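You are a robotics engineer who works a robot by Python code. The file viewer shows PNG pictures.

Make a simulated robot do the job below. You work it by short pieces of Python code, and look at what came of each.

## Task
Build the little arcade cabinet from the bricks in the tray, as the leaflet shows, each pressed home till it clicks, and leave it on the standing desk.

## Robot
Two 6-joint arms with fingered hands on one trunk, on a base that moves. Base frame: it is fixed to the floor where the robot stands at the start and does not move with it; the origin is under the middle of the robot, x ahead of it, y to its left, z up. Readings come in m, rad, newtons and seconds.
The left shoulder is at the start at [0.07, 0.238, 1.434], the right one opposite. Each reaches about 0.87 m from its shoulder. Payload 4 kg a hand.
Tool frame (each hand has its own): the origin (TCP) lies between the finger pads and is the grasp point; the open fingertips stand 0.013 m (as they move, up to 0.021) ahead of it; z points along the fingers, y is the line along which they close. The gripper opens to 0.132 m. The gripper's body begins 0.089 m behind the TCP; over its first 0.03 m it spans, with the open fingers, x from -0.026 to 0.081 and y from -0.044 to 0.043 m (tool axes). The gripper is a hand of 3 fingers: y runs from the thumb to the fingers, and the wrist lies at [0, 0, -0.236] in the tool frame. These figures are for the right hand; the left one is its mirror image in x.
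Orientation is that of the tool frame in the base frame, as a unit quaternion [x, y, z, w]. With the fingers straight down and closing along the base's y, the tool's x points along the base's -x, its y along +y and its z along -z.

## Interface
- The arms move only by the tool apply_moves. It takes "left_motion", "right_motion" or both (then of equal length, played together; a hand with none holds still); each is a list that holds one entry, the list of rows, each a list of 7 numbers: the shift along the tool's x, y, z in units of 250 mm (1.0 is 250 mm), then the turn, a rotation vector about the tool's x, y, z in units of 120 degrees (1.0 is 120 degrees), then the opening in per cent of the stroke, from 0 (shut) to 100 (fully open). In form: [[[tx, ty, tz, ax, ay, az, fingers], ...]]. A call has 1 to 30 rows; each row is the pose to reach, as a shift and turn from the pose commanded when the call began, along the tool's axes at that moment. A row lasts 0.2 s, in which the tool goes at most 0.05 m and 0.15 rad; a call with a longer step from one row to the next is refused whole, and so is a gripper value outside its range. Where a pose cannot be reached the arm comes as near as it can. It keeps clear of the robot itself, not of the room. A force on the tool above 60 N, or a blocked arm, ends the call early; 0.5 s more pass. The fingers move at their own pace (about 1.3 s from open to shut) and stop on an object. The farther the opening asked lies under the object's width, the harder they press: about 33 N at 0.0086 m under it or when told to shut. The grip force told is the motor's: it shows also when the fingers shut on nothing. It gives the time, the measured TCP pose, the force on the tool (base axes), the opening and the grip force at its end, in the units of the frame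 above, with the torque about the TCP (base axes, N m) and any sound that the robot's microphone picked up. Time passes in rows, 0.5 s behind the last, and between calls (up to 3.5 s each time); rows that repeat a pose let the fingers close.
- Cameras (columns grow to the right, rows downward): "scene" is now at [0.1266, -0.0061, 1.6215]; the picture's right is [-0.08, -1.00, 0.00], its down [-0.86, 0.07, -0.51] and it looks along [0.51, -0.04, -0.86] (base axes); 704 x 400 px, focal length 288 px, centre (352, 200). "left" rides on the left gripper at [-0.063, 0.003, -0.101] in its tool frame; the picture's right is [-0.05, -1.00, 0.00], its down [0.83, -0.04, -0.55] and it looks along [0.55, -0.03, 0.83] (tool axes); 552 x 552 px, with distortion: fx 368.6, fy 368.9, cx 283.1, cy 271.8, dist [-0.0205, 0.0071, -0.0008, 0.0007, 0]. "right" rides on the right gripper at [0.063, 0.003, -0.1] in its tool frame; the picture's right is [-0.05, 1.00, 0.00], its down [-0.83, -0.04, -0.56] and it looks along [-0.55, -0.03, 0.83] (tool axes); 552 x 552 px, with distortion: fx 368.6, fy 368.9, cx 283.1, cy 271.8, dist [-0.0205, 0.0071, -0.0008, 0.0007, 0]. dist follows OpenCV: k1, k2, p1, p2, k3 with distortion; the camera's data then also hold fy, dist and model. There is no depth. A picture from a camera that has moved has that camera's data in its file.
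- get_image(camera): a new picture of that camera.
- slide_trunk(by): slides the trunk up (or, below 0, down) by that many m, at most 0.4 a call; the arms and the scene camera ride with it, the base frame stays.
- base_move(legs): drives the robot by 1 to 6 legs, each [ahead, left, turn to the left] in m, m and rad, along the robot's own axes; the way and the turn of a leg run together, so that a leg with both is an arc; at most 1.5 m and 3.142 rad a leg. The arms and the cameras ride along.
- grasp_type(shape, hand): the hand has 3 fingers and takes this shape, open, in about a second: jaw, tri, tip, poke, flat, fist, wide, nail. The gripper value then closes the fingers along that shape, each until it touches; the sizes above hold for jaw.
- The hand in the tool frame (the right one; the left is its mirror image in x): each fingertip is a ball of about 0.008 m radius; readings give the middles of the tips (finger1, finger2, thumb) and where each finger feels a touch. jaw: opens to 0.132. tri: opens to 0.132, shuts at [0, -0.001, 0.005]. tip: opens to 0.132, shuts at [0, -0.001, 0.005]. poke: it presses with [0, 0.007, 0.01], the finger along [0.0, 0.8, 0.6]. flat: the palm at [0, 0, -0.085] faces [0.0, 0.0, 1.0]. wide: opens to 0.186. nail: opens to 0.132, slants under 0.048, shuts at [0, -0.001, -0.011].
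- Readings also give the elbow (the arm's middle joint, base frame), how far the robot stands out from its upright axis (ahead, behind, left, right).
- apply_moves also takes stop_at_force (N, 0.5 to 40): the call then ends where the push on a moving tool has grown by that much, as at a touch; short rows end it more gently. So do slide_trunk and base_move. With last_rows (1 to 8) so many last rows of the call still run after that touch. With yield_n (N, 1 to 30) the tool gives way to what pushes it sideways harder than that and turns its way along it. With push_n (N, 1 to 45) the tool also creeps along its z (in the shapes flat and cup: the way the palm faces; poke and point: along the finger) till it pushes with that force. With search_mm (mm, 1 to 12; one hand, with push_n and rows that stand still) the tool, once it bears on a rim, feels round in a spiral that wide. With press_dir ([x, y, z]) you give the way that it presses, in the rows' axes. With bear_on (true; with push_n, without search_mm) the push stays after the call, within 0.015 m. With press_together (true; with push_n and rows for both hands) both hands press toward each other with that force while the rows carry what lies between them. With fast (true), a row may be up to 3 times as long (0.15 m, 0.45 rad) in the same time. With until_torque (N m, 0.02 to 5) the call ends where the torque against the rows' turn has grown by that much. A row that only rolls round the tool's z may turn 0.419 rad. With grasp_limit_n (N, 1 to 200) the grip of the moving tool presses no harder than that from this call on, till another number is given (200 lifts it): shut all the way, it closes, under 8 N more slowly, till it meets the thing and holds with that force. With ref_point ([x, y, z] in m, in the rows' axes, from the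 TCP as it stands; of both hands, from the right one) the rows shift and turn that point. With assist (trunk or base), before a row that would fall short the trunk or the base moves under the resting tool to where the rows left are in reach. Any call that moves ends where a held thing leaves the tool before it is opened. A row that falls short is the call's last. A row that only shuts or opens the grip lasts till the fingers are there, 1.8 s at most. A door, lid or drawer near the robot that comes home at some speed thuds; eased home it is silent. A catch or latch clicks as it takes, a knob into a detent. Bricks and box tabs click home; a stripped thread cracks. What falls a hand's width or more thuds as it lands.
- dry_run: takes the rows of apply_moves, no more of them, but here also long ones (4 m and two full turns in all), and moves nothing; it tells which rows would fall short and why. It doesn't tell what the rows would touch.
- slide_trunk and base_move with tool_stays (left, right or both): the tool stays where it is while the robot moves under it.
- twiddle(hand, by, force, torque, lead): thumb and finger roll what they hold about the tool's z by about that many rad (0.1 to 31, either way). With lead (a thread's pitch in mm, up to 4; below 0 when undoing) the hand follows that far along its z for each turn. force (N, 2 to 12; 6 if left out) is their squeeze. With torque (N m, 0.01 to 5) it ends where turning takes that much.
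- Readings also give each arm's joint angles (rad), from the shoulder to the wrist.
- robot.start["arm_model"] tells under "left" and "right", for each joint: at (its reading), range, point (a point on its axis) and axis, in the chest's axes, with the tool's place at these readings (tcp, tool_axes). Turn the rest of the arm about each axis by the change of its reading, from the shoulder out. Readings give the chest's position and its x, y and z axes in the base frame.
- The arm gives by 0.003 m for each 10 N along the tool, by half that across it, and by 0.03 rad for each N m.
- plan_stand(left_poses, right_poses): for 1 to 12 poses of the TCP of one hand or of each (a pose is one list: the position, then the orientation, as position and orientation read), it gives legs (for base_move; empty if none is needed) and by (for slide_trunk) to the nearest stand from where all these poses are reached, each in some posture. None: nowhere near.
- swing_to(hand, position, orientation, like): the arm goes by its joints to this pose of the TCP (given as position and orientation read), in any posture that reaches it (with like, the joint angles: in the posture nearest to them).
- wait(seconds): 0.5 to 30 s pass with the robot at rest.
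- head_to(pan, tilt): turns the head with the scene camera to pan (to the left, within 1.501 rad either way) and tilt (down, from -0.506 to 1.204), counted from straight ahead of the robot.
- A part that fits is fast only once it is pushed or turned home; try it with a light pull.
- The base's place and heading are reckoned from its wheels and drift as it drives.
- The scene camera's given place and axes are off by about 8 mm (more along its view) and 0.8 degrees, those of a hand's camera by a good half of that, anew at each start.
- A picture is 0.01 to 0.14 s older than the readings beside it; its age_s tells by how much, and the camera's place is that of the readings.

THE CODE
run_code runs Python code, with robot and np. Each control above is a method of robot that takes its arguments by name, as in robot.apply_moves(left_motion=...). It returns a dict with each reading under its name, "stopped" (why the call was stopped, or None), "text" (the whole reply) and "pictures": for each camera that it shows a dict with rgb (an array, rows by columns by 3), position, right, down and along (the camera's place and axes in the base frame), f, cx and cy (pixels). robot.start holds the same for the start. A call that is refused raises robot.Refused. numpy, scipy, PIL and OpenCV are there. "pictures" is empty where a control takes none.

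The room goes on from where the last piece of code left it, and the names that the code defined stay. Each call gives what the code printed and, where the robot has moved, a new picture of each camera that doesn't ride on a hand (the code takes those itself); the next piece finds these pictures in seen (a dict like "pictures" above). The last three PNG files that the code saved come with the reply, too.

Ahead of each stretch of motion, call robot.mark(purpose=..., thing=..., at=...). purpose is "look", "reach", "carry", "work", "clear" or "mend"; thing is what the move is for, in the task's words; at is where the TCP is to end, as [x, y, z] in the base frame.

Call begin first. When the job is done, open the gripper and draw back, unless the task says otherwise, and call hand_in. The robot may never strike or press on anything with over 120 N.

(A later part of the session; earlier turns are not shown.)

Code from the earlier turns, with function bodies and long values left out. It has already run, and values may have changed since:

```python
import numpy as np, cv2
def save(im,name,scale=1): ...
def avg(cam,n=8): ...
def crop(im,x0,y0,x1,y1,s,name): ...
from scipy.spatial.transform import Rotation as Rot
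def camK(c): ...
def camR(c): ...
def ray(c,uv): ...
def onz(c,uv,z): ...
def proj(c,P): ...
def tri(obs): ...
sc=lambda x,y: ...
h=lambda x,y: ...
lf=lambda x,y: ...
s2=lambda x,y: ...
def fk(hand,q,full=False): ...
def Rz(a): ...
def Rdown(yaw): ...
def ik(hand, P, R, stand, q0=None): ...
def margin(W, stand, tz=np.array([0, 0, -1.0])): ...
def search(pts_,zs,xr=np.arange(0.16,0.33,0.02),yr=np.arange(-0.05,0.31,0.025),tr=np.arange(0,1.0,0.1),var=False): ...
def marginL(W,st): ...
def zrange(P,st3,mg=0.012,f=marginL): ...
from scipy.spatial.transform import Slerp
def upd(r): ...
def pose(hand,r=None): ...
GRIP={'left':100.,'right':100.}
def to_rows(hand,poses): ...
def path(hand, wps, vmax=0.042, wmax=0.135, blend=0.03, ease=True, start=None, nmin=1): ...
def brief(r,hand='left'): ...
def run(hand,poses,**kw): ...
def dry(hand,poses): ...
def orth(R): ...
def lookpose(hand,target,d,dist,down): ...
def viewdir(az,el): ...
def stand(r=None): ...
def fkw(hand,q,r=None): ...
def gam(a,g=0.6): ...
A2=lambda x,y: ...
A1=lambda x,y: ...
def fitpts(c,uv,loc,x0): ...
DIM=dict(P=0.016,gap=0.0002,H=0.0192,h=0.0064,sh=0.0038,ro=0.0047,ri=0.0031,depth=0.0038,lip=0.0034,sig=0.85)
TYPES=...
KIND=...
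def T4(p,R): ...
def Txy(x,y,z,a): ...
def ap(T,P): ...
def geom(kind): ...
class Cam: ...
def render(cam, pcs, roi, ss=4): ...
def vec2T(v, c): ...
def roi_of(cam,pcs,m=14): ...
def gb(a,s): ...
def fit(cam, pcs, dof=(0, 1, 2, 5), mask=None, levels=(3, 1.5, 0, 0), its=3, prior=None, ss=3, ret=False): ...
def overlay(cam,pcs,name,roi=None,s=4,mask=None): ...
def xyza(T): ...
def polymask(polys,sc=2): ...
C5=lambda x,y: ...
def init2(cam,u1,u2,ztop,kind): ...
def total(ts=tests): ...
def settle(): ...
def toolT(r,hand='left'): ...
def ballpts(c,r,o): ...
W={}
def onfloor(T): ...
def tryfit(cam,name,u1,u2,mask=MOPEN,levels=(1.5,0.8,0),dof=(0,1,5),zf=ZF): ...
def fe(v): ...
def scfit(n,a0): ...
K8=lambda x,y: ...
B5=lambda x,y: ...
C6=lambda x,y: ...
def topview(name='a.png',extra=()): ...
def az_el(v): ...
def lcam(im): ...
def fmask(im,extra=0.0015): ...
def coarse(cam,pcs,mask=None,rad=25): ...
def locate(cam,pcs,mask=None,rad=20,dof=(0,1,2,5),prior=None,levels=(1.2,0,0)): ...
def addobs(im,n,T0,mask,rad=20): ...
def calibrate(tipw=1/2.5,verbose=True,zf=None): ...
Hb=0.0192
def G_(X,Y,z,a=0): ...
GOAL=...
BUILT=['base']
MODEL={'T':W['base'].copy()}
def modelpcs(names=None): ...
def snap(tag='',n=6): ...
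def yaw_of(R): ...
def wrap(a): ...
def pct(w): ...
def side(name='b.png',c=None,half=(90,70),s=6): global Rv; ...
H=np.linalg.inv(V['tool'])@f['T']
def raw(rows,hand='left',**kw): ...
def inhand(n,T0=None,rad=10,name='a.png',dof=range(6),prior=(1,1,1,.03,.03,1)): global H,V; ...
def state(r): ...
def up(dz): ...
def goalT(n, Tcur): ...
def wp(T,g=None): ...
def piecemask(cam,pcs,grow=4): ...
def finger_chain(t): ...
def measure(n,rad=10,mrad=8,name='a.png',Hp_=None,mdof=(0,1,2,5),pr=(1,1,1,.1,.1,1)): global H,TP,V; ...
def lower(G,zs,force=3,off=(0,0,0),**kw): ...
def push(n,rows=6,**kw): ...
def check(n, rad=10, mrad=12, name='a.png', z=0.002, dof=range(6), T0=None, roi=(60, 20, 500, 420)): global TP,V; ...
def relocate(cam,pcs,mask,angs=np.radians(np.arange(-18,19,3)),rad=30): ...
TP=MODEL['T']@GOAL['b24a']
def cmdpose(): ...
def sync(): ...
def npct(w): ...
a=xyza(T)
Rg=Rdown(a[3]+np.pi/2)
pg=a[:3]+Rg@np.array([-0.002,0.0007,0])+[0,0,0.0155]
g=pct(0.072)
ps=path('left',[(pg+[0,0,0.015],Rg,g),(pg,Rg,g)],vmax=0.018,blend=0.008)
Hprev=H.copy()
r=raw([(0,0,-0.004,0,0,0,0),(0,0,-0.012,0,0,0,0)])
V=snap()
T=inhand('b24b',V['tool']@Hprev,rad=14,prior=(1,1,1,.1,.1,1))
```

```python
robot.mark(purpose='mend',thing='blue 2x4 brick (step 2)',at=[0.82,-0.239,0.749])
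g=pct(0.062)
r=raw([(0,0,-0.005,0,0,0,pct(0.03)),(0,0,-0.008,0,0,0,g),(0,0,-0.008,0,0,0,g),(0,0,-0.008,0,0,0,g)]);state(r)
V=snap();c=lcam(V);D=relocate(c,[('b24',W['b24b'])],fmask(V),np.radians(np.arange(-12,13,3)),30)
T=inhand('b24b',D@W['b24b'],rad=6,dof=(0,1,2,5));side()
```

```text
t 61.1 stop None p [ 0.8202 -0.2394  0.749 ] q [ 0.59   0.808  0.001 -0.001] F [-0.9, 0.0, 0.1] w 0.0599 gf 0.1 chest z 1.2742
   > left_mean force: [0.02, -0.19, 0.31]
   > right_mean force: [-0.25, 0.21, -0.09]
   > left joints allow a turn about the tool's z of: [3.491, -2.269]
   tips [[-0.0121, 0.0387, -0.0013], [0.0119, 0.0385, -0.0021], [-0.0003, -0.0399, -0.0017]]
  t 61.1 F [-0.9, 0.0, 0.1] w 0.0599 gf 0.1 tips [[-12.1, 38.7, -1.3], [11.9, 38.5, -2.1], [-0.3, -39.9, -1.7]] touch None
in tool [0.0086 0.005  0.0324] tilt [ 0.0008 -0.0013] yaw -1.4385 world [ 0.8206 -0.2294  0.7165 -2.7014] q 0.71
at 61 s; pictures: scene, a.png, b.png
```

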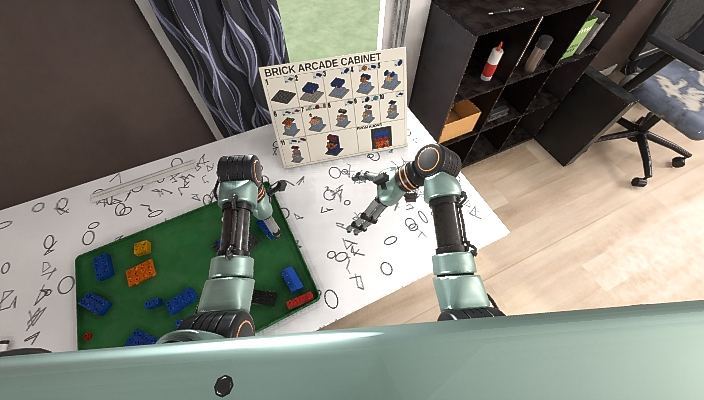

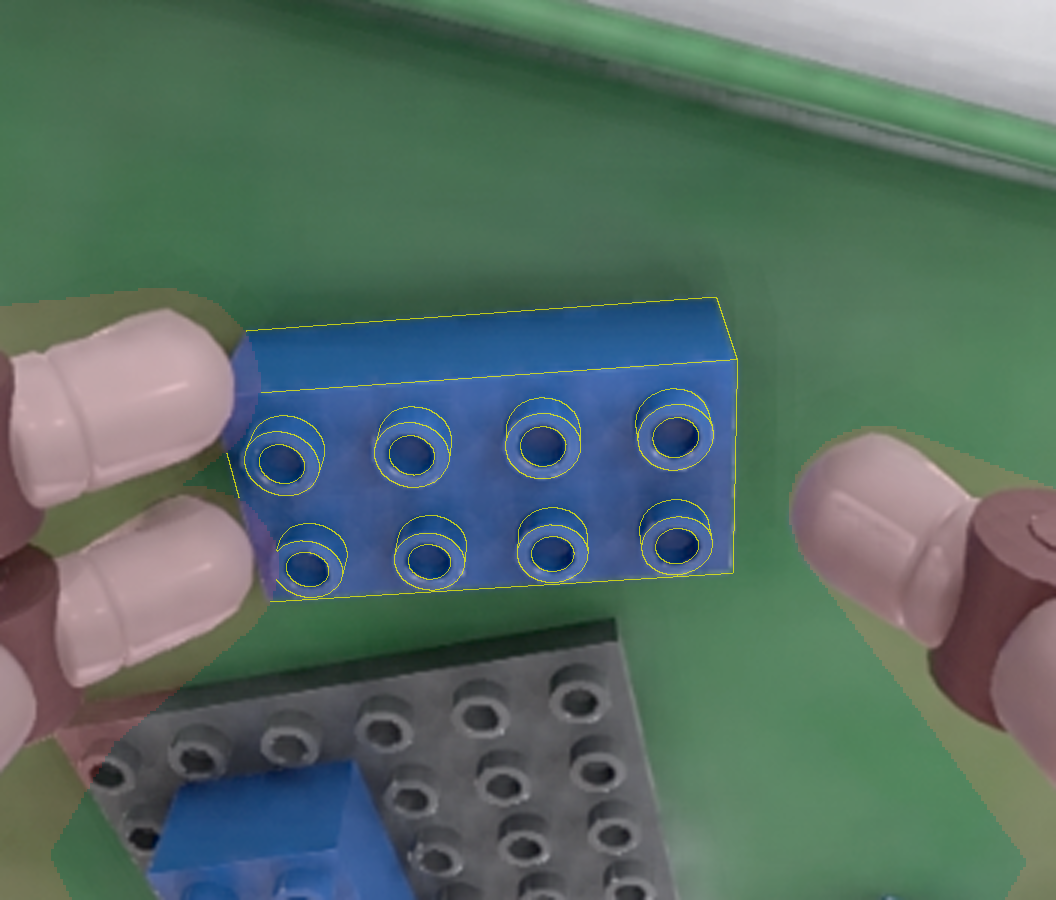

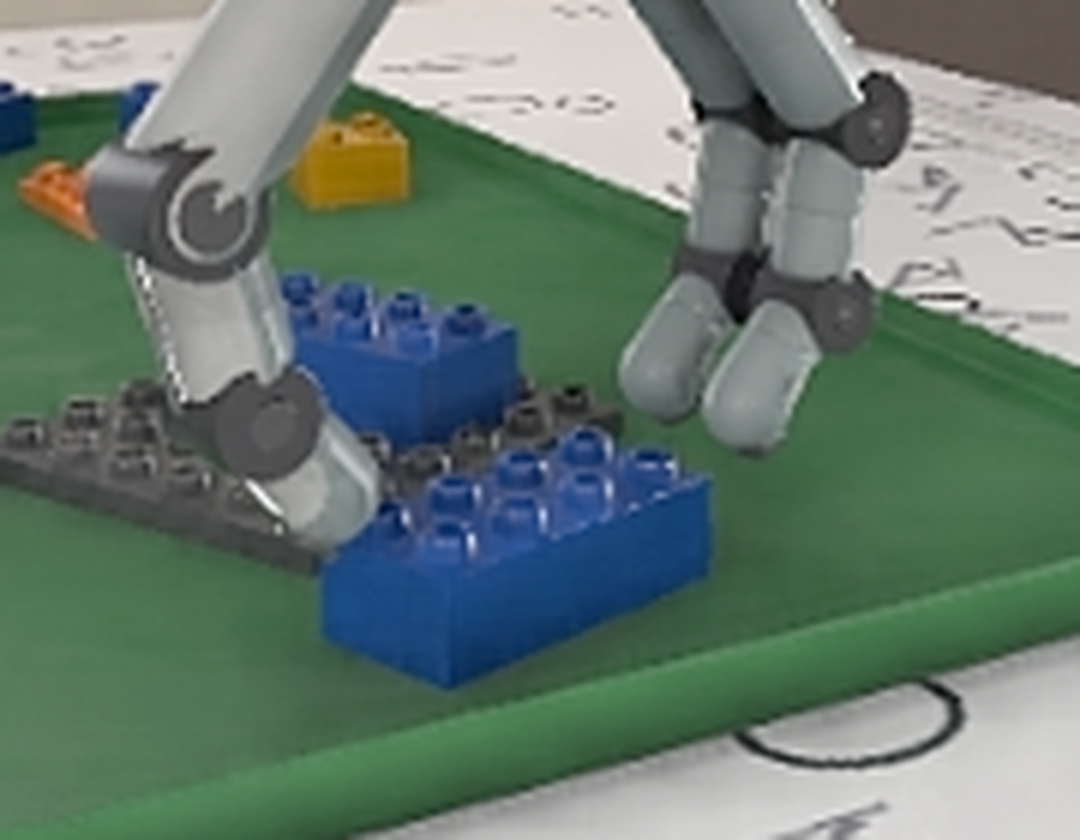

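```python
W['b24b']=T;a=xyza(T);Rg=Rdown(a[3]+np.pi/2)
pg=a[:3]+Rg@np.array([-0.0018,0.0007,0])
def tipz(gap): return float(np.interp(gap,[0.048,0.072],[-0.011,0.0046]))
hc=0.0118
g=pct(0.064)
ps=path('left',[(pg+[0,0,0.028],Rg,g),(pg+[0,0,hc+tipz(0.064)],Rg,g)],vmax=0.012,blend=0.005,wmax=0.08)
ps+=[(pg+[0,0,hc+tipz(w)],Rg,pct(w)) for w in(0.060,0.056,0.052,0.048)]
ps+=[(ps[-1][0],Rg,0)]
robot.mark(purpose='mend',thing='blue 2x4 brick (step 2)',at=[float(x) for x in ps[-1][0]])
r=run('left',ps,grasp_limit_n=5);state(r)
T=inhand('b24b',T,rad=14);side()
```

```text
t 63.9 stop None p [ 0.8234 -0.2301  0.7178] q [ 0.536  0.844 -0.001 -0.002] F [0.6, 0.3, 4.0] w 0.0506 gf 5.1 chest z 1.2742
   > left joints allow a turn about the tool's z of: [3.665, -2.269]
  t 63.9 F [0.6, 0.3, 4.0] w 0.0506 gf 5.1 tips [[-11.7, 33.9, -10.0], [11.5, 34.0, -10.3], [0.2, -37.9, -7.9]] touch None
in tool [ 0.0021 -0.0008  0.0022] tilt [-0.0126 -0.0113] yaw -1.5727 world [ 0.8199 -0.2283  0.7165 -2.7066] q 0.63
at 64 s; pictures: scene, a.png, b.png
```

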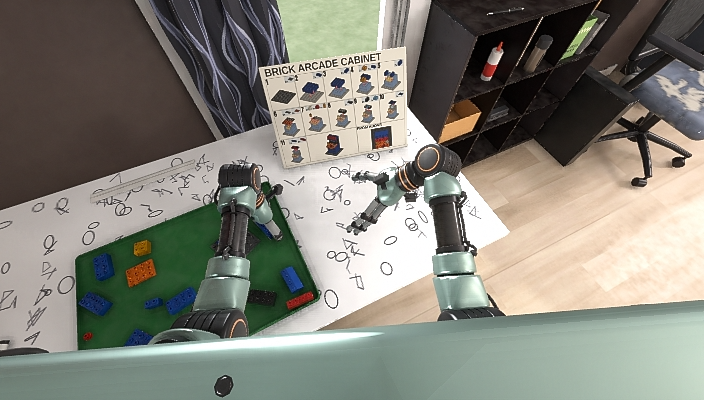

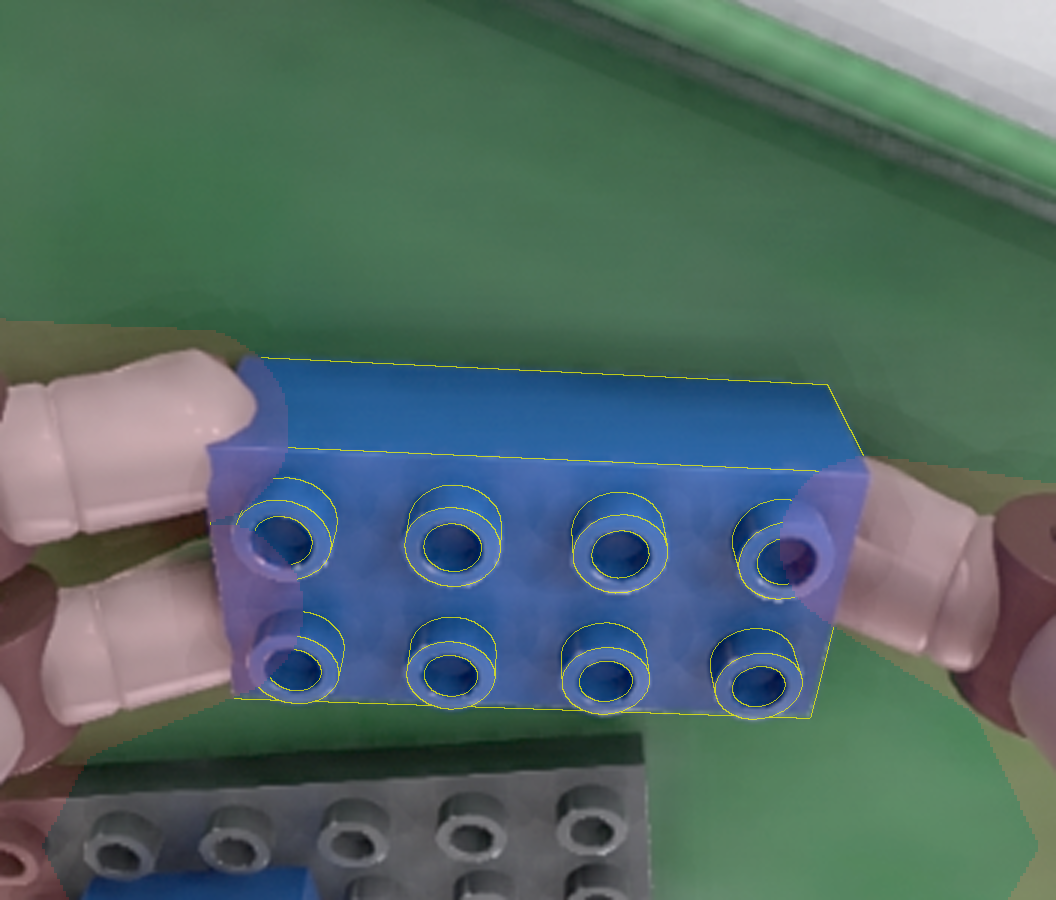

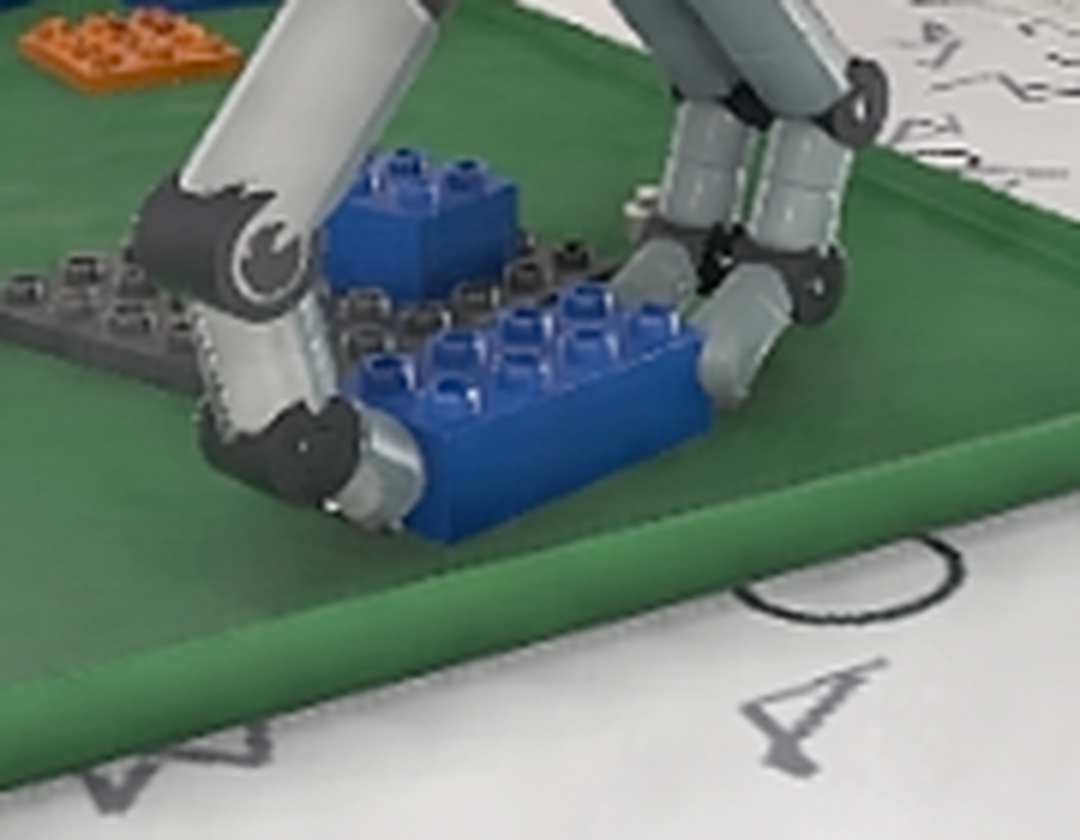

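```python
def lifttest(n,dz=0.014,steps=(0.4,1.0)):
    Hprev=H.copy();g=GRIP['left']
    r=raw([(0,0,-dz*s,0,0,0,g) for s in steps]);state(r)
    Vv=snap();T=inhand(n,Vv['tool']@Hprev,rad=16,prior=(1,1,1,.1,.1,1));side();return T
robot.mark(purpose='carry',thing='blue 2x4 brick (step 2)',at=[0.823,-0.230,0.731])
T=lifttest('b24b')
```

```text
t 65.1 stop None p [ 0.8256 -0.2309  0.7312] q [ 0.536  0.844  0.    -0.001] F [0.0, 0.5, 0.0] w 0.0503 gf 5.1 chest z 1.2742
   > left_touch: [[-0.0105, 0.0298, -0.0052], [0.0114, 0.0298, -0.0053], [0.0003, -0.0339, -0.0079]]
   > left joints allow a turn about the tool's z of: [3.665, -2.269]
   tips [[-0.0125, 0.0338, -0.0107], [0.0128, 0.0325, -0.0105], [-0.0002, -0.0368, -0.0084]]
  t 65.1 F [0.0, 0.5, 0.0] w 0.0503 gf 5.1 tips [[-12.5, 33.8, -10.7], [12.8, 32.5, -10.5], [-0.2, -36.8, -8.4]] touch [[-0.0105, 0.0298, -0.0052], [0.0114, 0.0298, -0.0053], [0.0003, -0.0339, -0.0079]]
in tool [ 0.002  -0.0016  0.0014] tilt [-0.0086  0.0073] yaw -1.5716 world [ 0.8198 -0.2286  0.7313 -2.7041] q 0.63
at 65 s; pictures: scene, a.png, b.png
```

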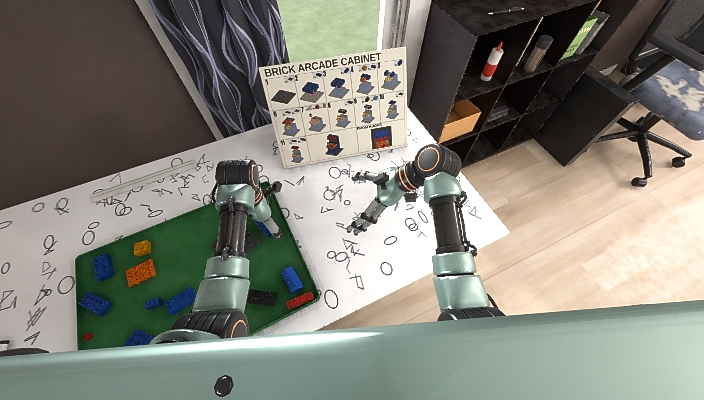

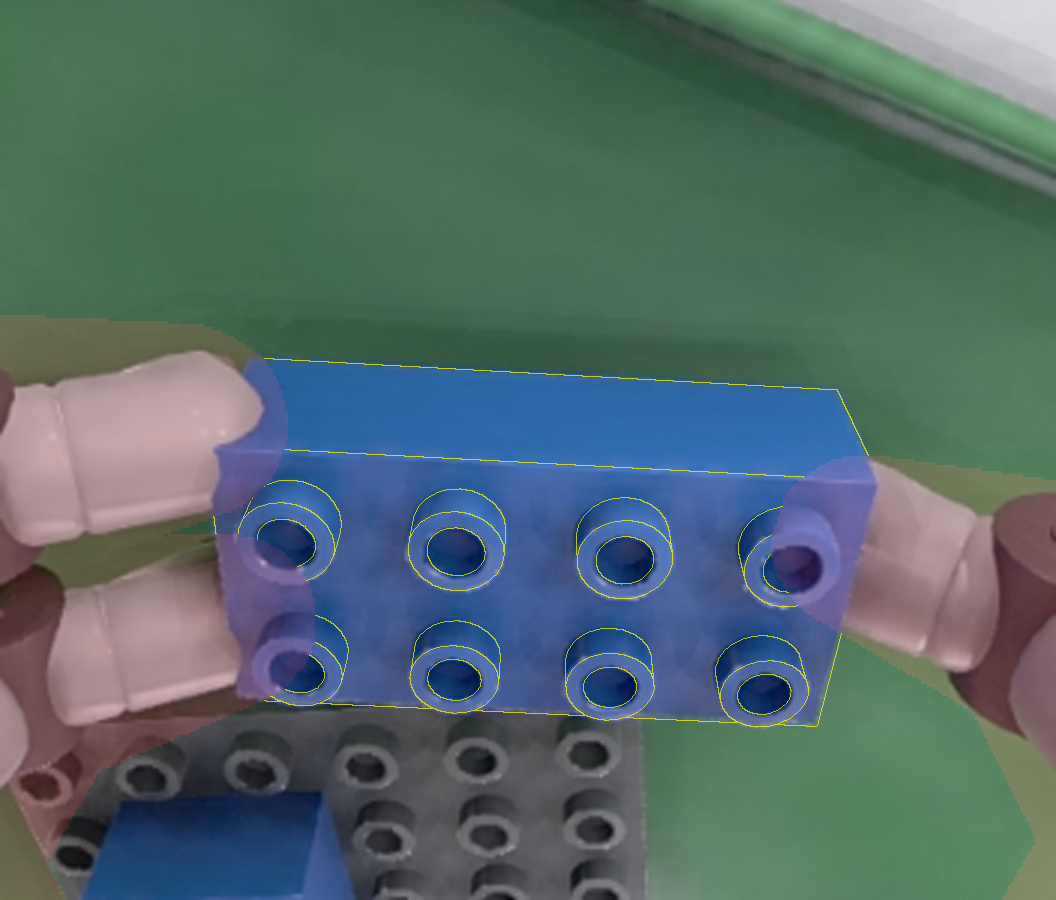

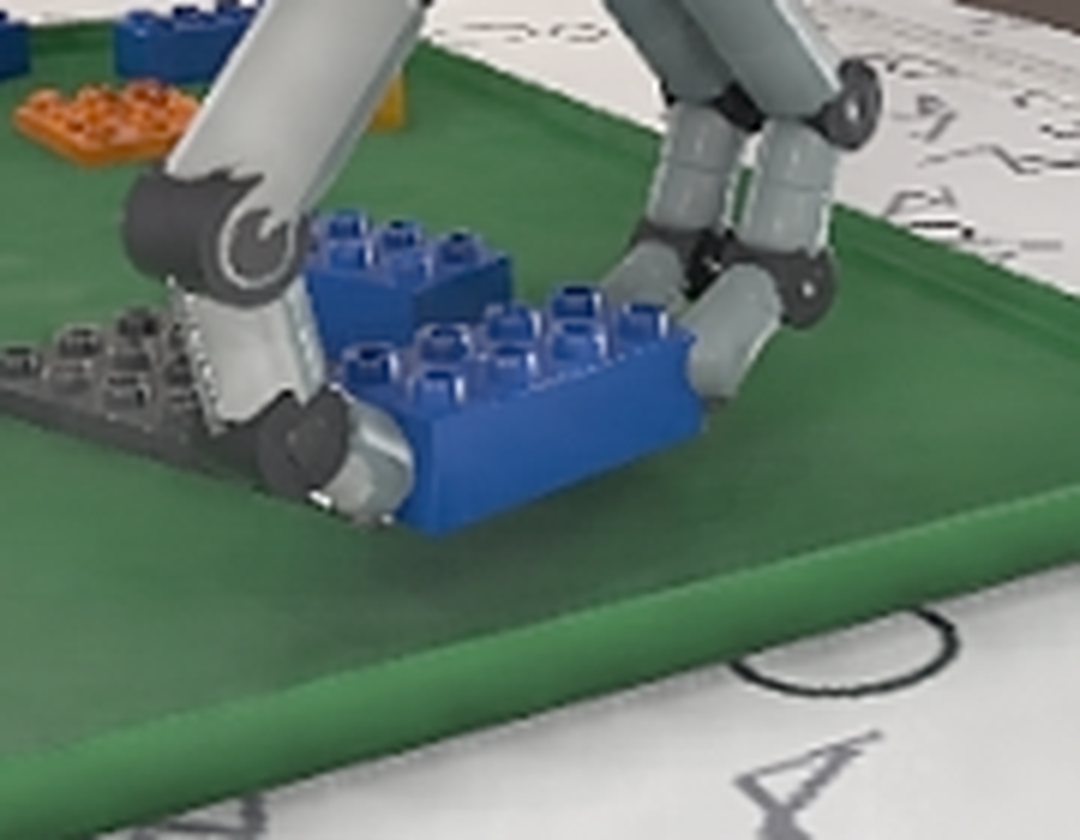

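```python
def site_goal(n,yaw):
    # goal pose of the held piece such that the tool's heading is nearest to yaw
    G0=MODEL['T']@GOAL[n];k=KIND[n];Hi=np.linalg.inv(H)
    if k in('rb','rp'):
        a=xyza(TP0:=T4([0,0,0],Rdown(yaw))@H)[3];return Txy(*G0[:3,3],a)
    angs=(0,) if k=='slope' else (0,np.pi/2,np.pi,-np.pi/2) if k=='b22' else (0,np.pi)
    return min((G0@Txy(0,0,0,a) for a in angs),key=lambda g:abs(wrap(yaw_of((g@Hi)[:3,:3])-yaw)))
def mdir(x,y): return MODEL['T'][:3,:3]@np.array([x,y,0.])
def shiftT(d): return T4(d,np.eye(3))
def myaw(k=0): return xyza(MODEL['T'])[3]+k*np.pi/2
G=site_goal('b24b',myaw(-1));Hi=np.linalg.inv(H);p0,R0_=pose('left')
Tt=shiftT(mdir(0,-0.001))@up(0.022)@G@Hi
ps=path('left',[(p0+[0,0,0.022],R0_,0),wp(shiftT(mdir(0,-0.006))@up(0.010)@Tt,0),wp(Tt,0)],vmax=0.025,blend=0.012)
print(len(ps),dry('left',ps))
robot.mark(purpose='carry',thing='blue 2x4 brick (step 2)',at=[float(x) for x in Tt[:3,3]])
r=run('left',ps);state(r)
G=measure('b24b',mrad=14);side()
```

```text
14 every row is in reach
left fingertips at the last pose, as now bent (base frame): [[0.799, -0.184, 0.758], [0.819, -0.171, 0.757], [0.771, -0.118, 0.754]]
t 68.5 stop None p [ 0.7923 -0.149   0.7453] q [ 0.959  0.282 -0.002  0.   ] F [0.4, 0.5, -0.7] w 0.0503 gf 4.8 chest z 1.2742
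   > left_touch: [[-0.0113, 0.0299, -0.0051], [0.012, 0.0301, -0.0047], [0.0004, -0.0344, -0.0081]]
   > left joints allow a turn about the tool's z of: [2.269, -3.665]
  t 68.5 F [0.4, 0.5, -0.7] w 0.0503 gf 4.8 tips [[-12.5, 33.8, -10.7], [12.8, 32.5, -10.5], [-0.2, -36.8, -8.4]] touch [[-0.0113, 0.0299, -0.0051], [0.012, 0.0301, -0.0047], [0.0004, -0.0344, -0.0081]]
held: in tool [ 0.002  -0.0016  0.0015] tilt [-0.0008  0.0094] q 0.65 sig [0.     0.     0.     0.0012 0.001  0.0008]
model [ 0.8036 -0.1365  0.7155 -0.9968] moved [-0.0014  0.0002 -0.0027] q 0.68 sig [0.     0.     0.     0.0003]
piece vs goal mm [-1.33 -0.96 21.83] rot [ 0.0059 -0.0066 -0.0019]
at 68 s; pictures: scene, a.png, b.png
```

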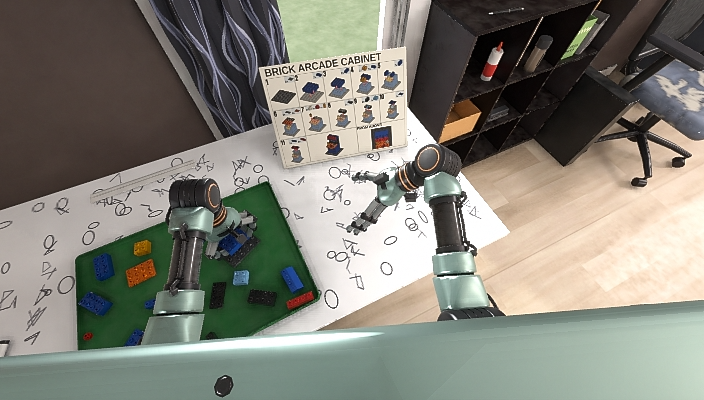

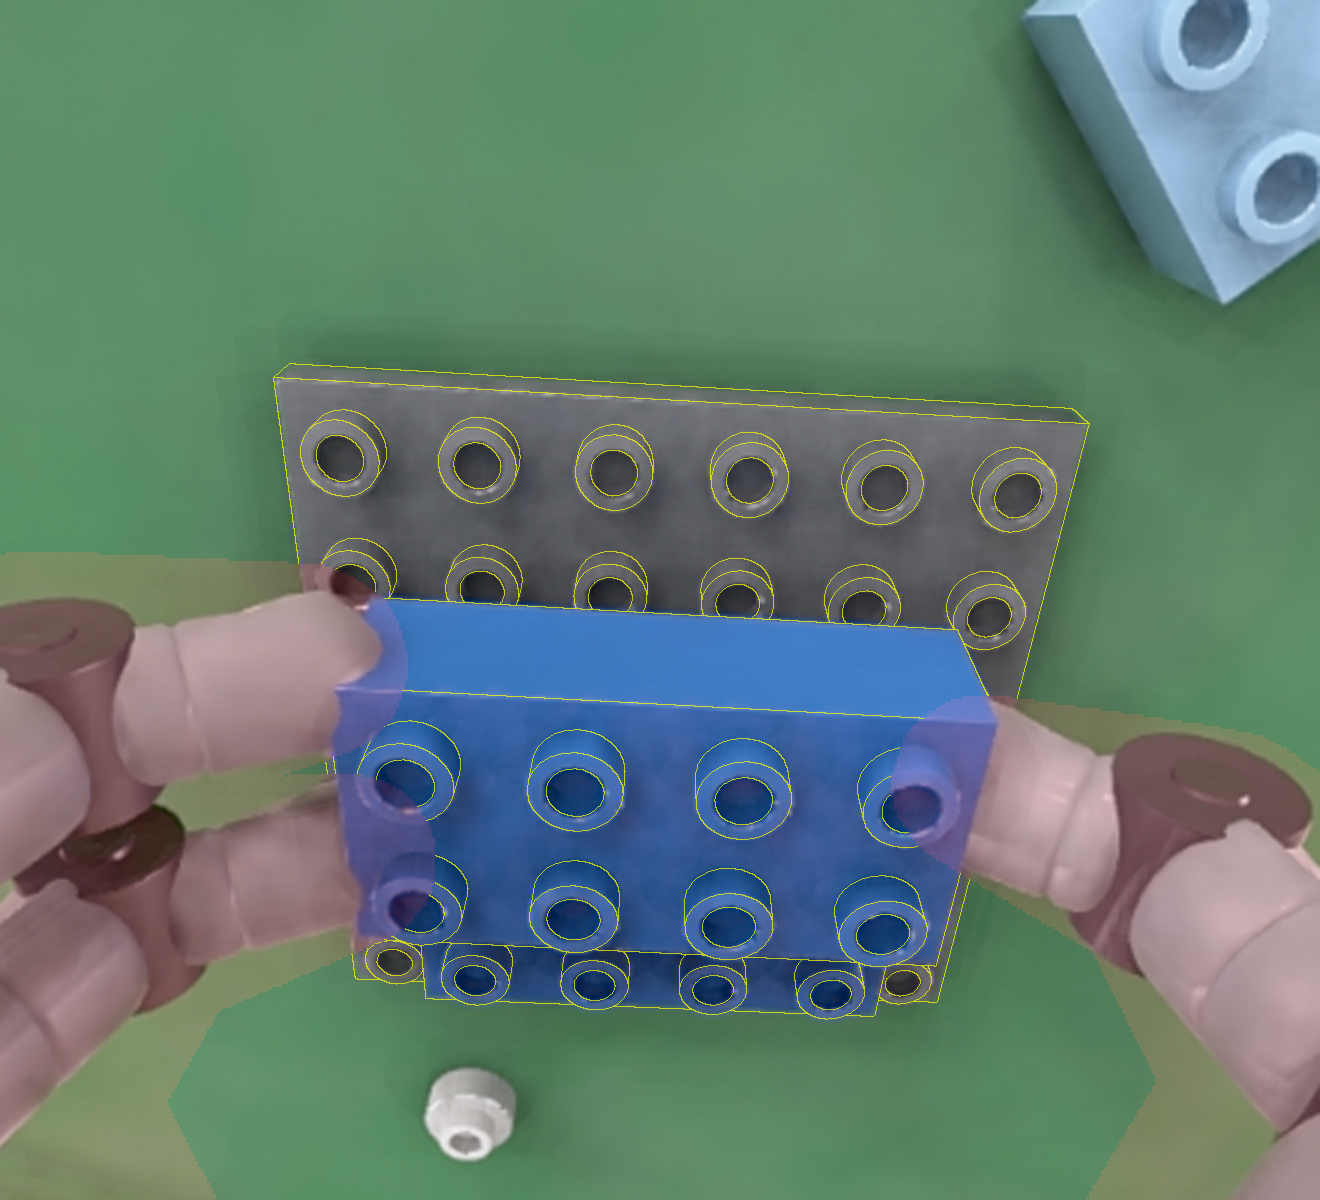

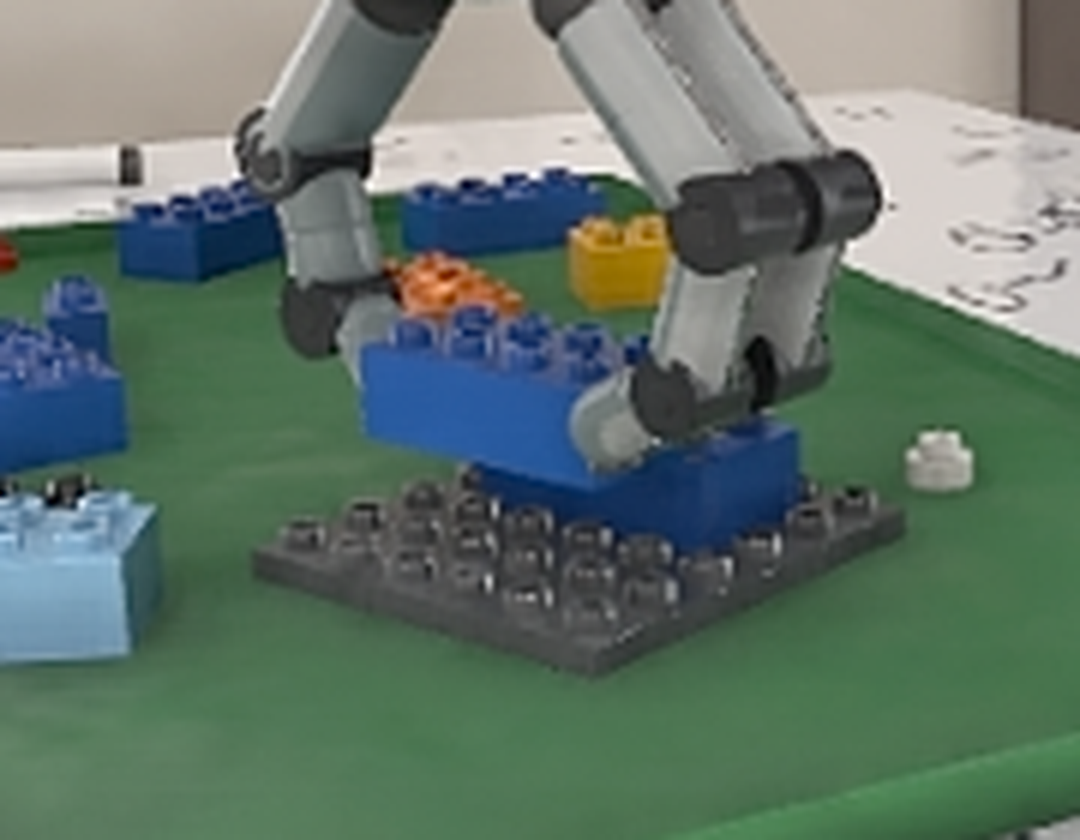

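```python
def lower(G,zs,offs=None,force=3,**kw):
    Hi=np.linalg.inv(H);offs=offs or [(0,0)]*len(zs)
    ps=[wp(shiftT(mdir(*o))@up(z)@G@Hi) for z,o in zip(zs,offs)]
    r=run('left',ps,**({'stop_at_force':force} if force else {}),**kw);state(r);return r
robot.mark(purpose='carry',thing='blue 2x4 brick (step 2)',at=[float(x) for x in (G@np.linalg.inv(H))[:3,3]])
r=lower(G,[0.020,0.016,0.012,0.008,0.0055,0.0035,0.002],[(0,-.0008)]*3+[(0,-.0004),(0,-.0001),(0,0),(0,0)])
G=measure('b24b',rad=6,mrad=10);side()
```

```text
t 70.5 stop stopped in row 7 (left hand): the force on the tool changed by as much as was asked; the commanded pose now lies on the row's line, as far along as the tool got p [ 0.7891 -0.1487  0.7313] q [0.959 0.282 0.004 0.005] F [0.6, -0.8, 2.4] w 0.0503 gf 4.6 chest z 1.2744
   > left joints allow a turn about the tool's z of: [2.269, -3.665]
   > stopped in row 7 (left hand): the force on the tool changed by as much as was asked; the commanded pose now lies on the row's line, as far along as the tool got
  t 70.5 F [0.6, -0.8, 2.4] w 0.0503 gf 4.6 tips [[-11.6, 34.3, -11.6], [12.1, 34.3, -10.3], [-1.3, -38.2, -7.8]] touch None
held: in tool [ 0.0034 -0.001   0.0047] tilt [-0.0123  0.0079] q 0.66 sig [0.     0.     0.     0.001  0.001  0.0008]
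model [ 0.8059 -0.1356  0.7158 -0.9883] moved [0.0023 0.0009 0.0002] q 0.67 sig [0.     0.     0.     0.0002]
piece vs goal mm [ 0.12 -0.59  2.63] rot [-0.0151  0.0037  0.0014]
at 72 s; pictures: scene, a.png, b.png
```

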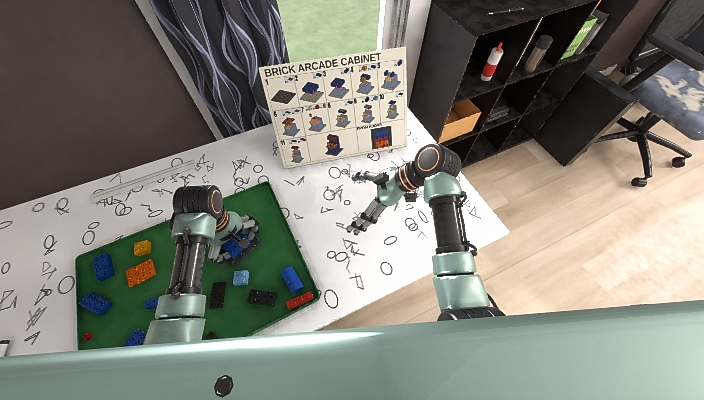

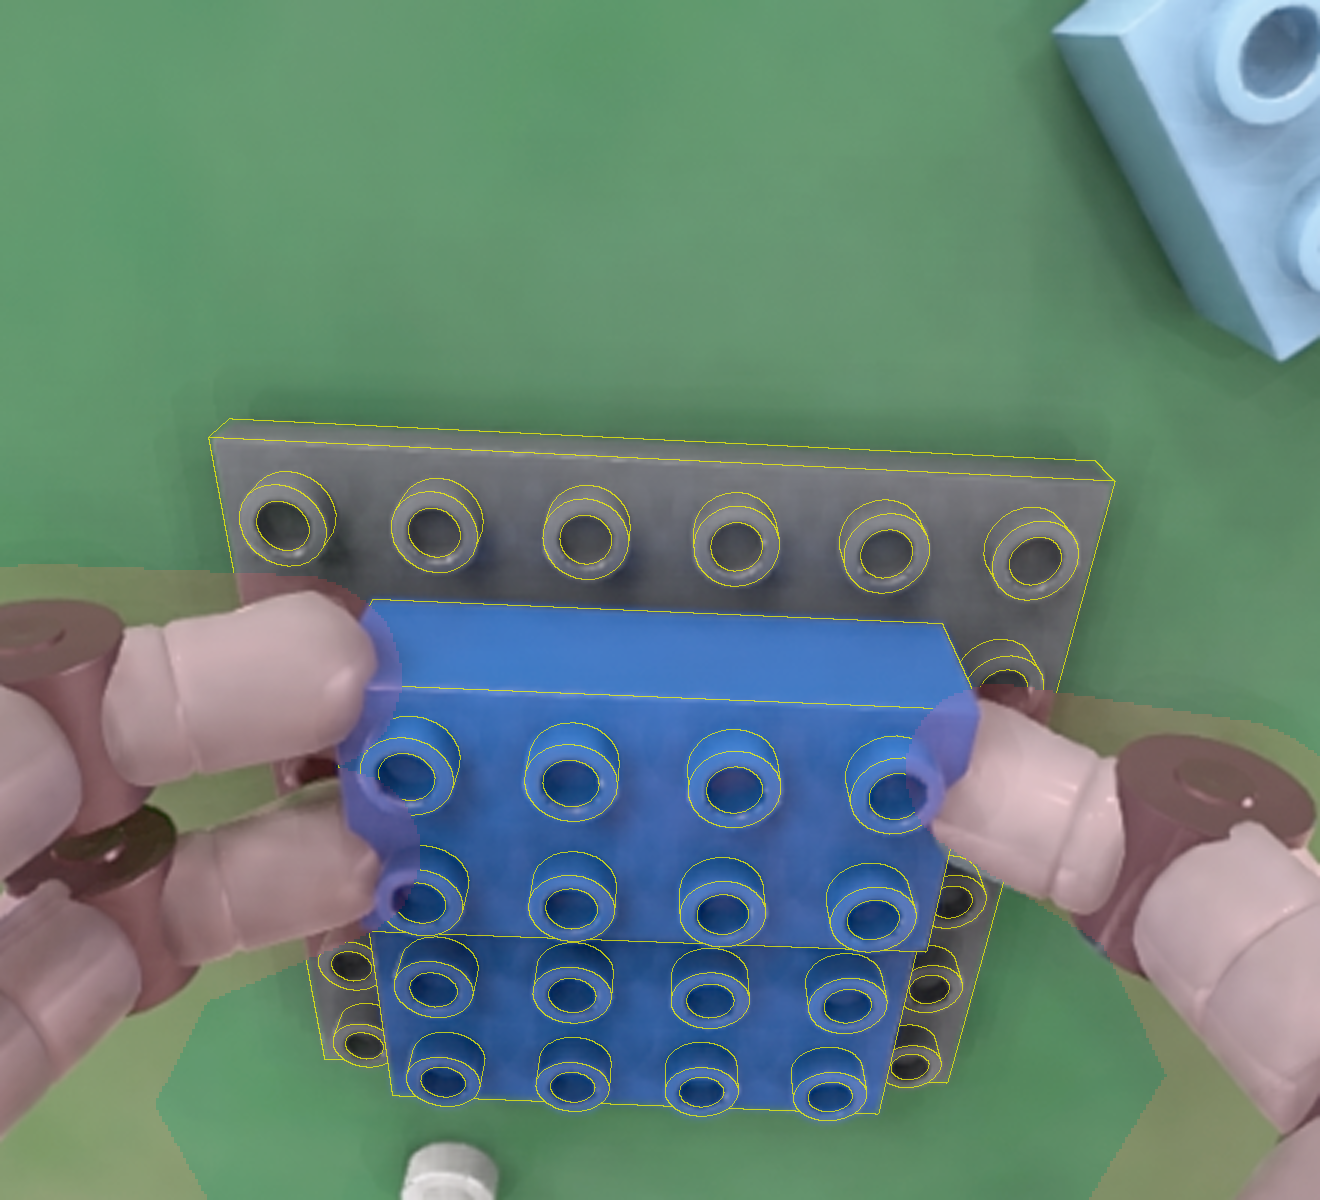

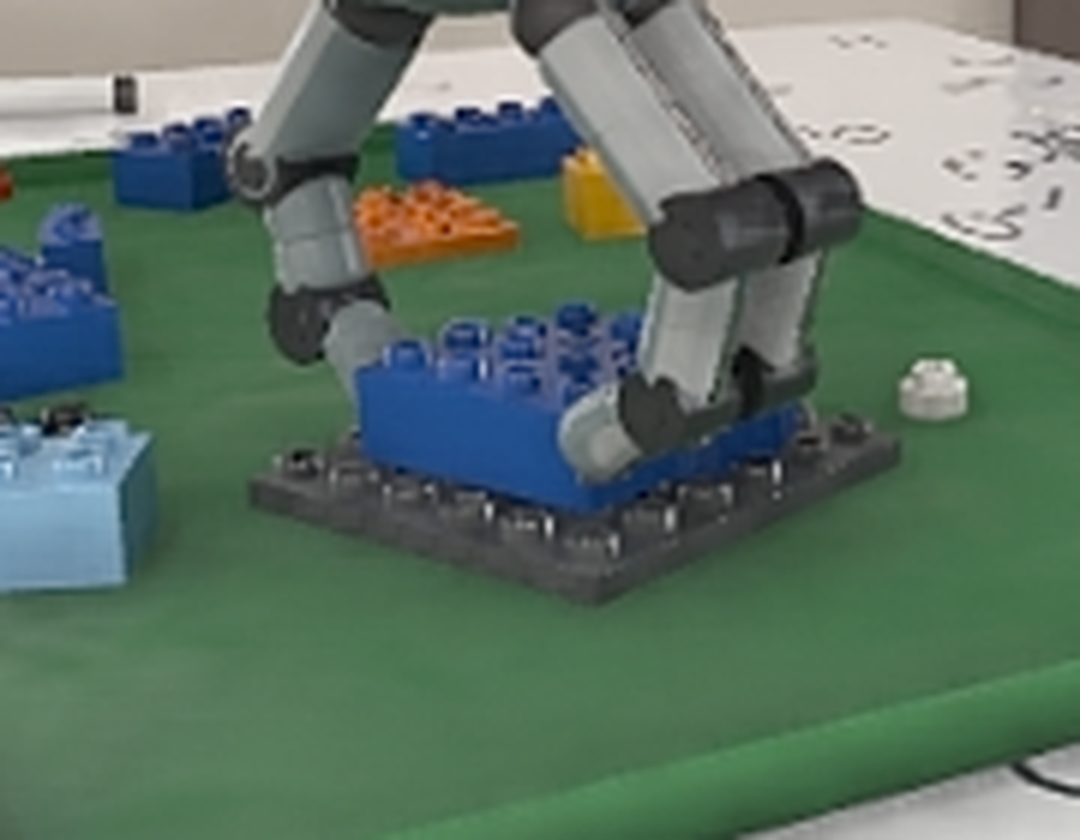

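```python
def release_over(n,gopen,gpress,ghold,Rt=None,off=(0,0),clear=0.005):
    # let go, rise past the top, narrow the fingers and stop just over the studs
    G=goalT(n,TP);hgt=DIM[TYPES[KIND[n]][2]];p0,R0_=sync()
    Rt=Rdown(min((xyza(G)[3]+k*np.pi/2 for k in range(-4,5)),key=lambda a:abs(wrap(a-yaw_of(R0_))))) if Rt is None else Rt
    ztop=TP[2,3]+hgt+0.004
    c=np.array([*(G[:2,3]+mdir(*off)[:2]),ztop+0.0025])+Rt@np.array([0,0.0008,0])
    ex=tipz(gopen)-tipz(ghold)
    ps=[(p0+[0,0,0.001+(tipz(w)-tipz(ghold))],R0_,pct(w)) for w in ((ghold+gopen)/2+0.002,gopen)] if ex>0.002 else [(p0+[0,0,0.001],R0_,pct(gopen))]*2
    hi=c+[0,0,clear+tipz(gopen)+0.011];GRIP['left']=pct(gopen)
    st=(ps[-1][0],R0_);mid=np.array([*st[0][:2],hi[2]-0.003])
    ps+=path('left',[(mid,R0_,pct(gopen))],start=st,vmax=0.02,ease=False,nmin=2)
    n_=max(2,int(np.ceil((gopen-gpress)/0.014)))
    sl=Slerp([0,1],Rot.from_matrix([R0_,Rt]))
    for i in range(1,n_+1):
        u=i/n_;w=gopen+(gpress-gopen)*u
        ps.append((np.array([*(mid[:2]+(c[:2]-mid[:2])*min(1,1.5*u)),c[2]+clear*min(1,(1-u)*2.5+0.3)+tipz(min(gopen,w+0.008))+0.011]),sl(u).as_matrix(),pct(w)))
    ps.append((c,Rt,pct(gpress)))
    r=run('left',ps);state(r);return r
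robot.mark(purpose='work',thing='blue 2x4 brick (step 2)',at=[float(x) for x in ap(G,[0,0,Hb])])
r=release_over('b24b',0.066,0.022,0.053)
E=check('b24b',z=0.0025);side()
```

```text
commanded - measured [-0.0008 -0.0021 -0.0012]
t 74.7 stop None p [ 0.7931 -0.146   0.7508] q [0.958 0.287 0.    0.003] F [0.4, 0.0, -0.3] w 0.0268 gf 2.4 chest z 1.2741
   > left joints allow a turn about the tool's z of: [2.269, -3.665]
  t 74.7 F [0.4, 0.0, -0.3] w 0.0268 gf 2.4 tips [[-11.9, 19.8, -10.9], [11.6, 19.6, -11.2], [0.4, -22.9, -12.1]] touch None
model [ 0.8102 -0.1288  0.7168 -0.9157] q 0.43 | piece vs goal mm [-0.04  0.71  3.89] rot [ 0.0001 -0.0038  0.0142] q 0.62
at 75 s; pictures: scene, a.png, b.png
```

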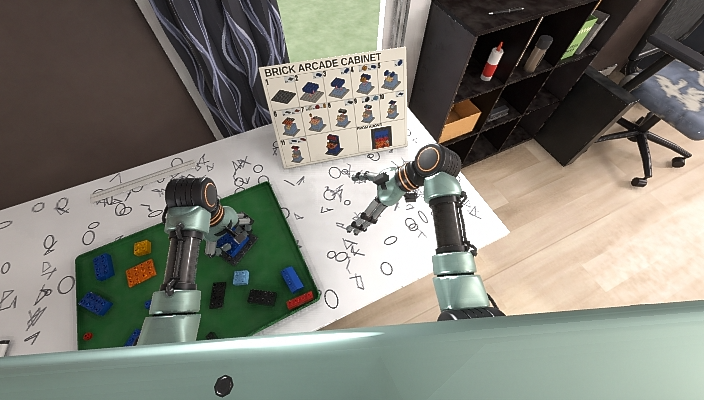

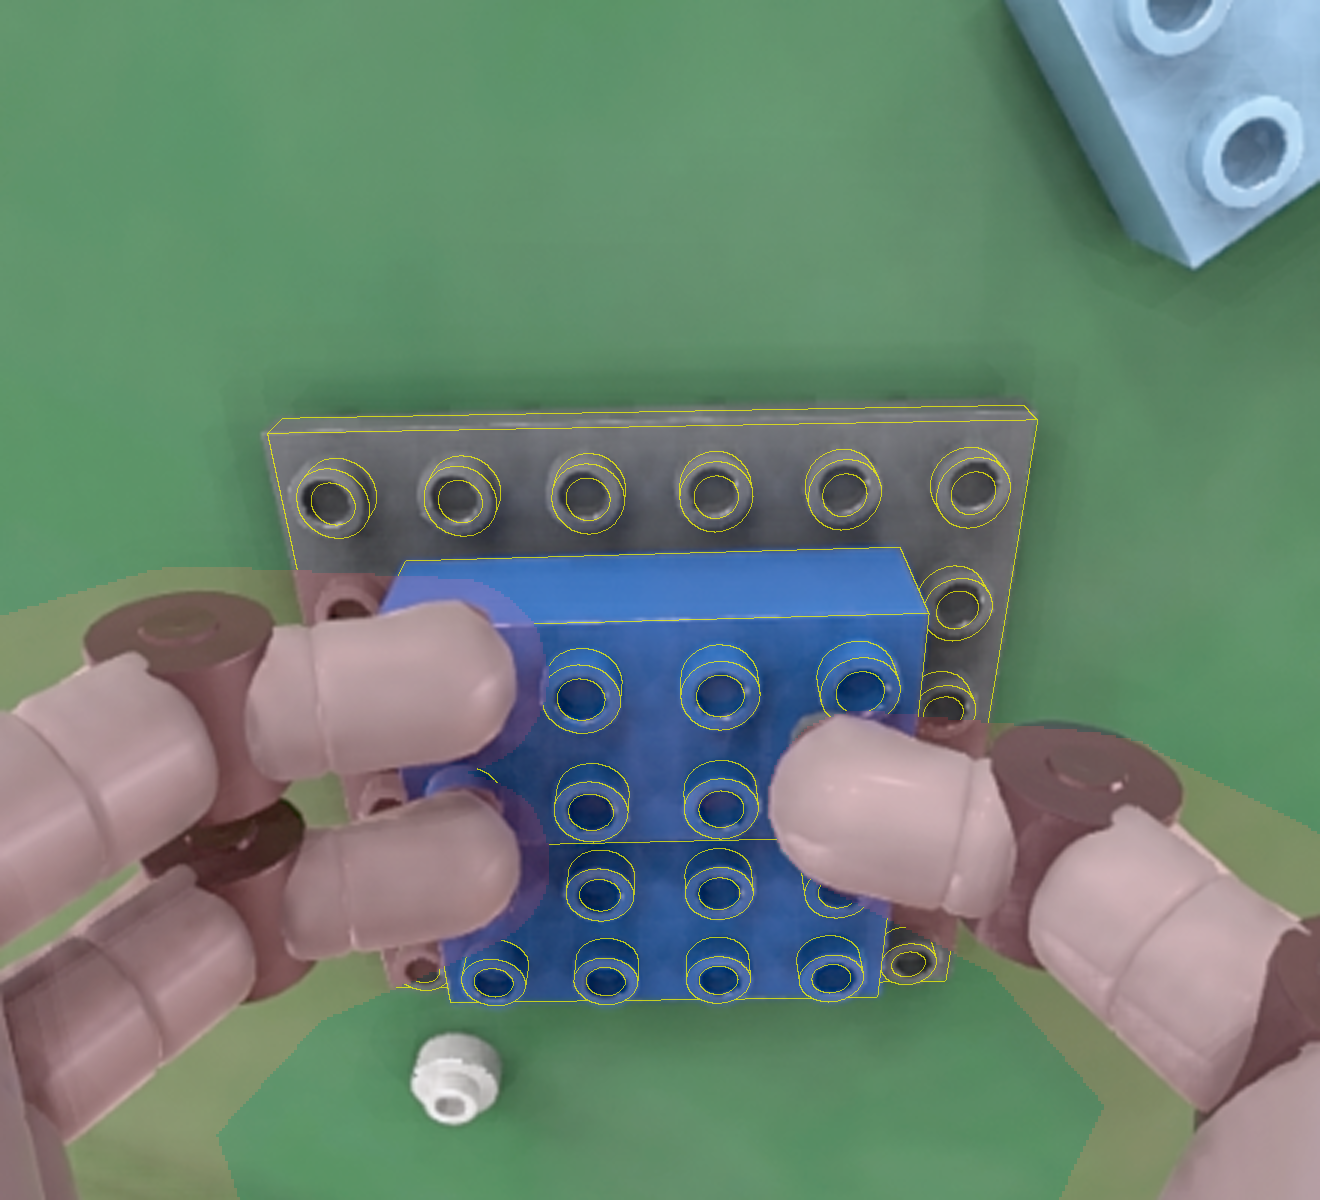

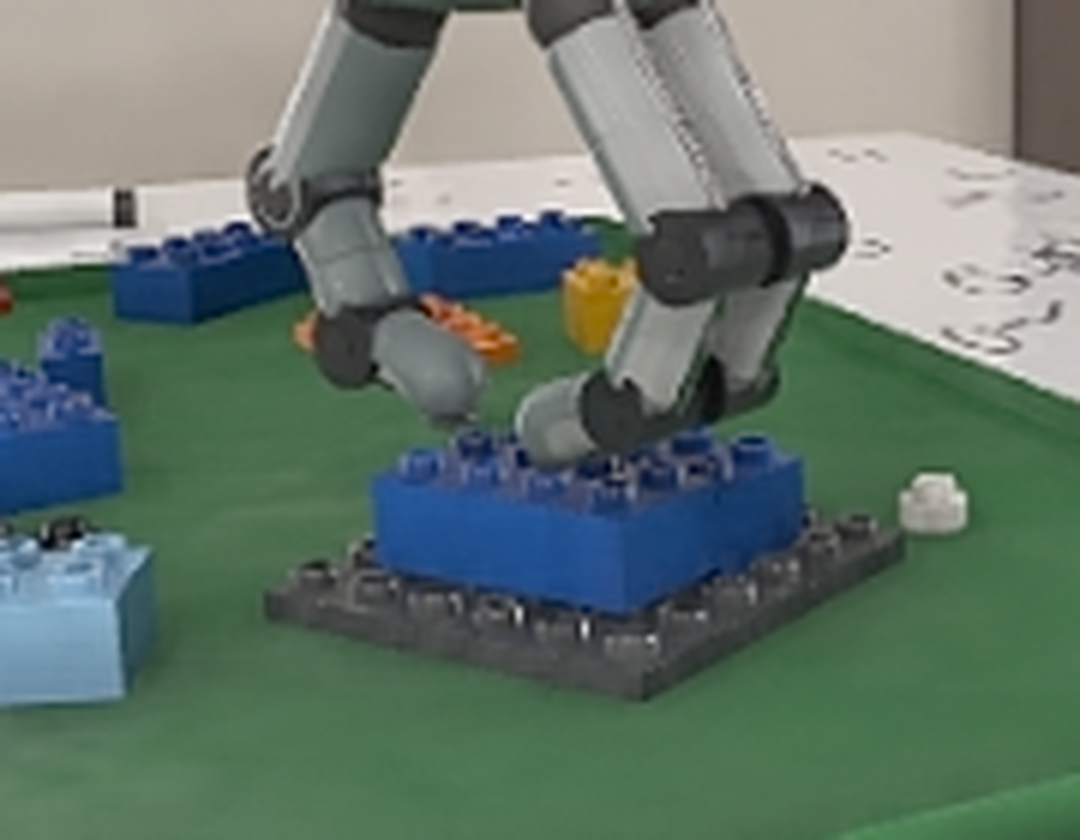

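```python
def check(n,rad=10,mrad=12,name='a.png',z=0.002,dof=range(6),roi=(60,20,500,420),search=True):
    global V,TP
    V=snap(n+' check');c=lcam(V);mk=fmask(V);k=KIND[n];rest=[b for b in BUILT if b!=n]
    if search:
        guess=up(z)@goalT(n,TP)
        D=relocate(c,modelpcs(rest)+[(k,guess)],mk,np.radians(np.arange(-9,10,1.5)),36);MODEL['T']=D@MODEL['T'];TP=D@TP;mrad=0
    guess=up(z)@goalT(n,TP)
    g=locate(c,modelpcs(rest),mk&piecemask(c,[(k,guess)],8),mrad,prior=[.003,.003,.0015,1,1,.03],levels=(2,1.2,0,0));MODEL['T']=g['D']@MODEL['T']
    if k in('rb','rp'): dof=tuple(d for d in dof if d!=5)
    f=locate(c,[(k,g['D']@guess)],mk,rad,dof=dof,prior=[.003,.003,.003,.05,.05,.05]);TP=f['T']
    E=np.linalg.inv(MODEL['T'])@TP;Gm=np.linalg.inv(MODEL['T'])@goalT(n,TP)
    print('model',xyza(MODEL['T']),'q',round(float(g['q']),2),'| off goal (model axes) mm',np.round((E[:3,3]-Gm[:3,3])*1000,2),'rot',Rot.from_matrix(E[:3,:3]@Gm[:3,:3].T).as_rotvec(),'q',round(float(f['q']),2))
    if name: overlay(c,modelpcs(rest)+[(k,TP)],name,roi=roi,s=3,mask=mk)
    return E[:3,3]-Gm[:3,3]
E=check('b24b',z=0.0025)
```

```text
model [ 0.8092 -0.1295  0.7181 -0.9054] q 0.67 | off goal (model axes) mm [-0.15  0.5   2.57] rot [0.0005 0.0025 0.0033] q 0.62
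at 75 s; pictures: a.png
```

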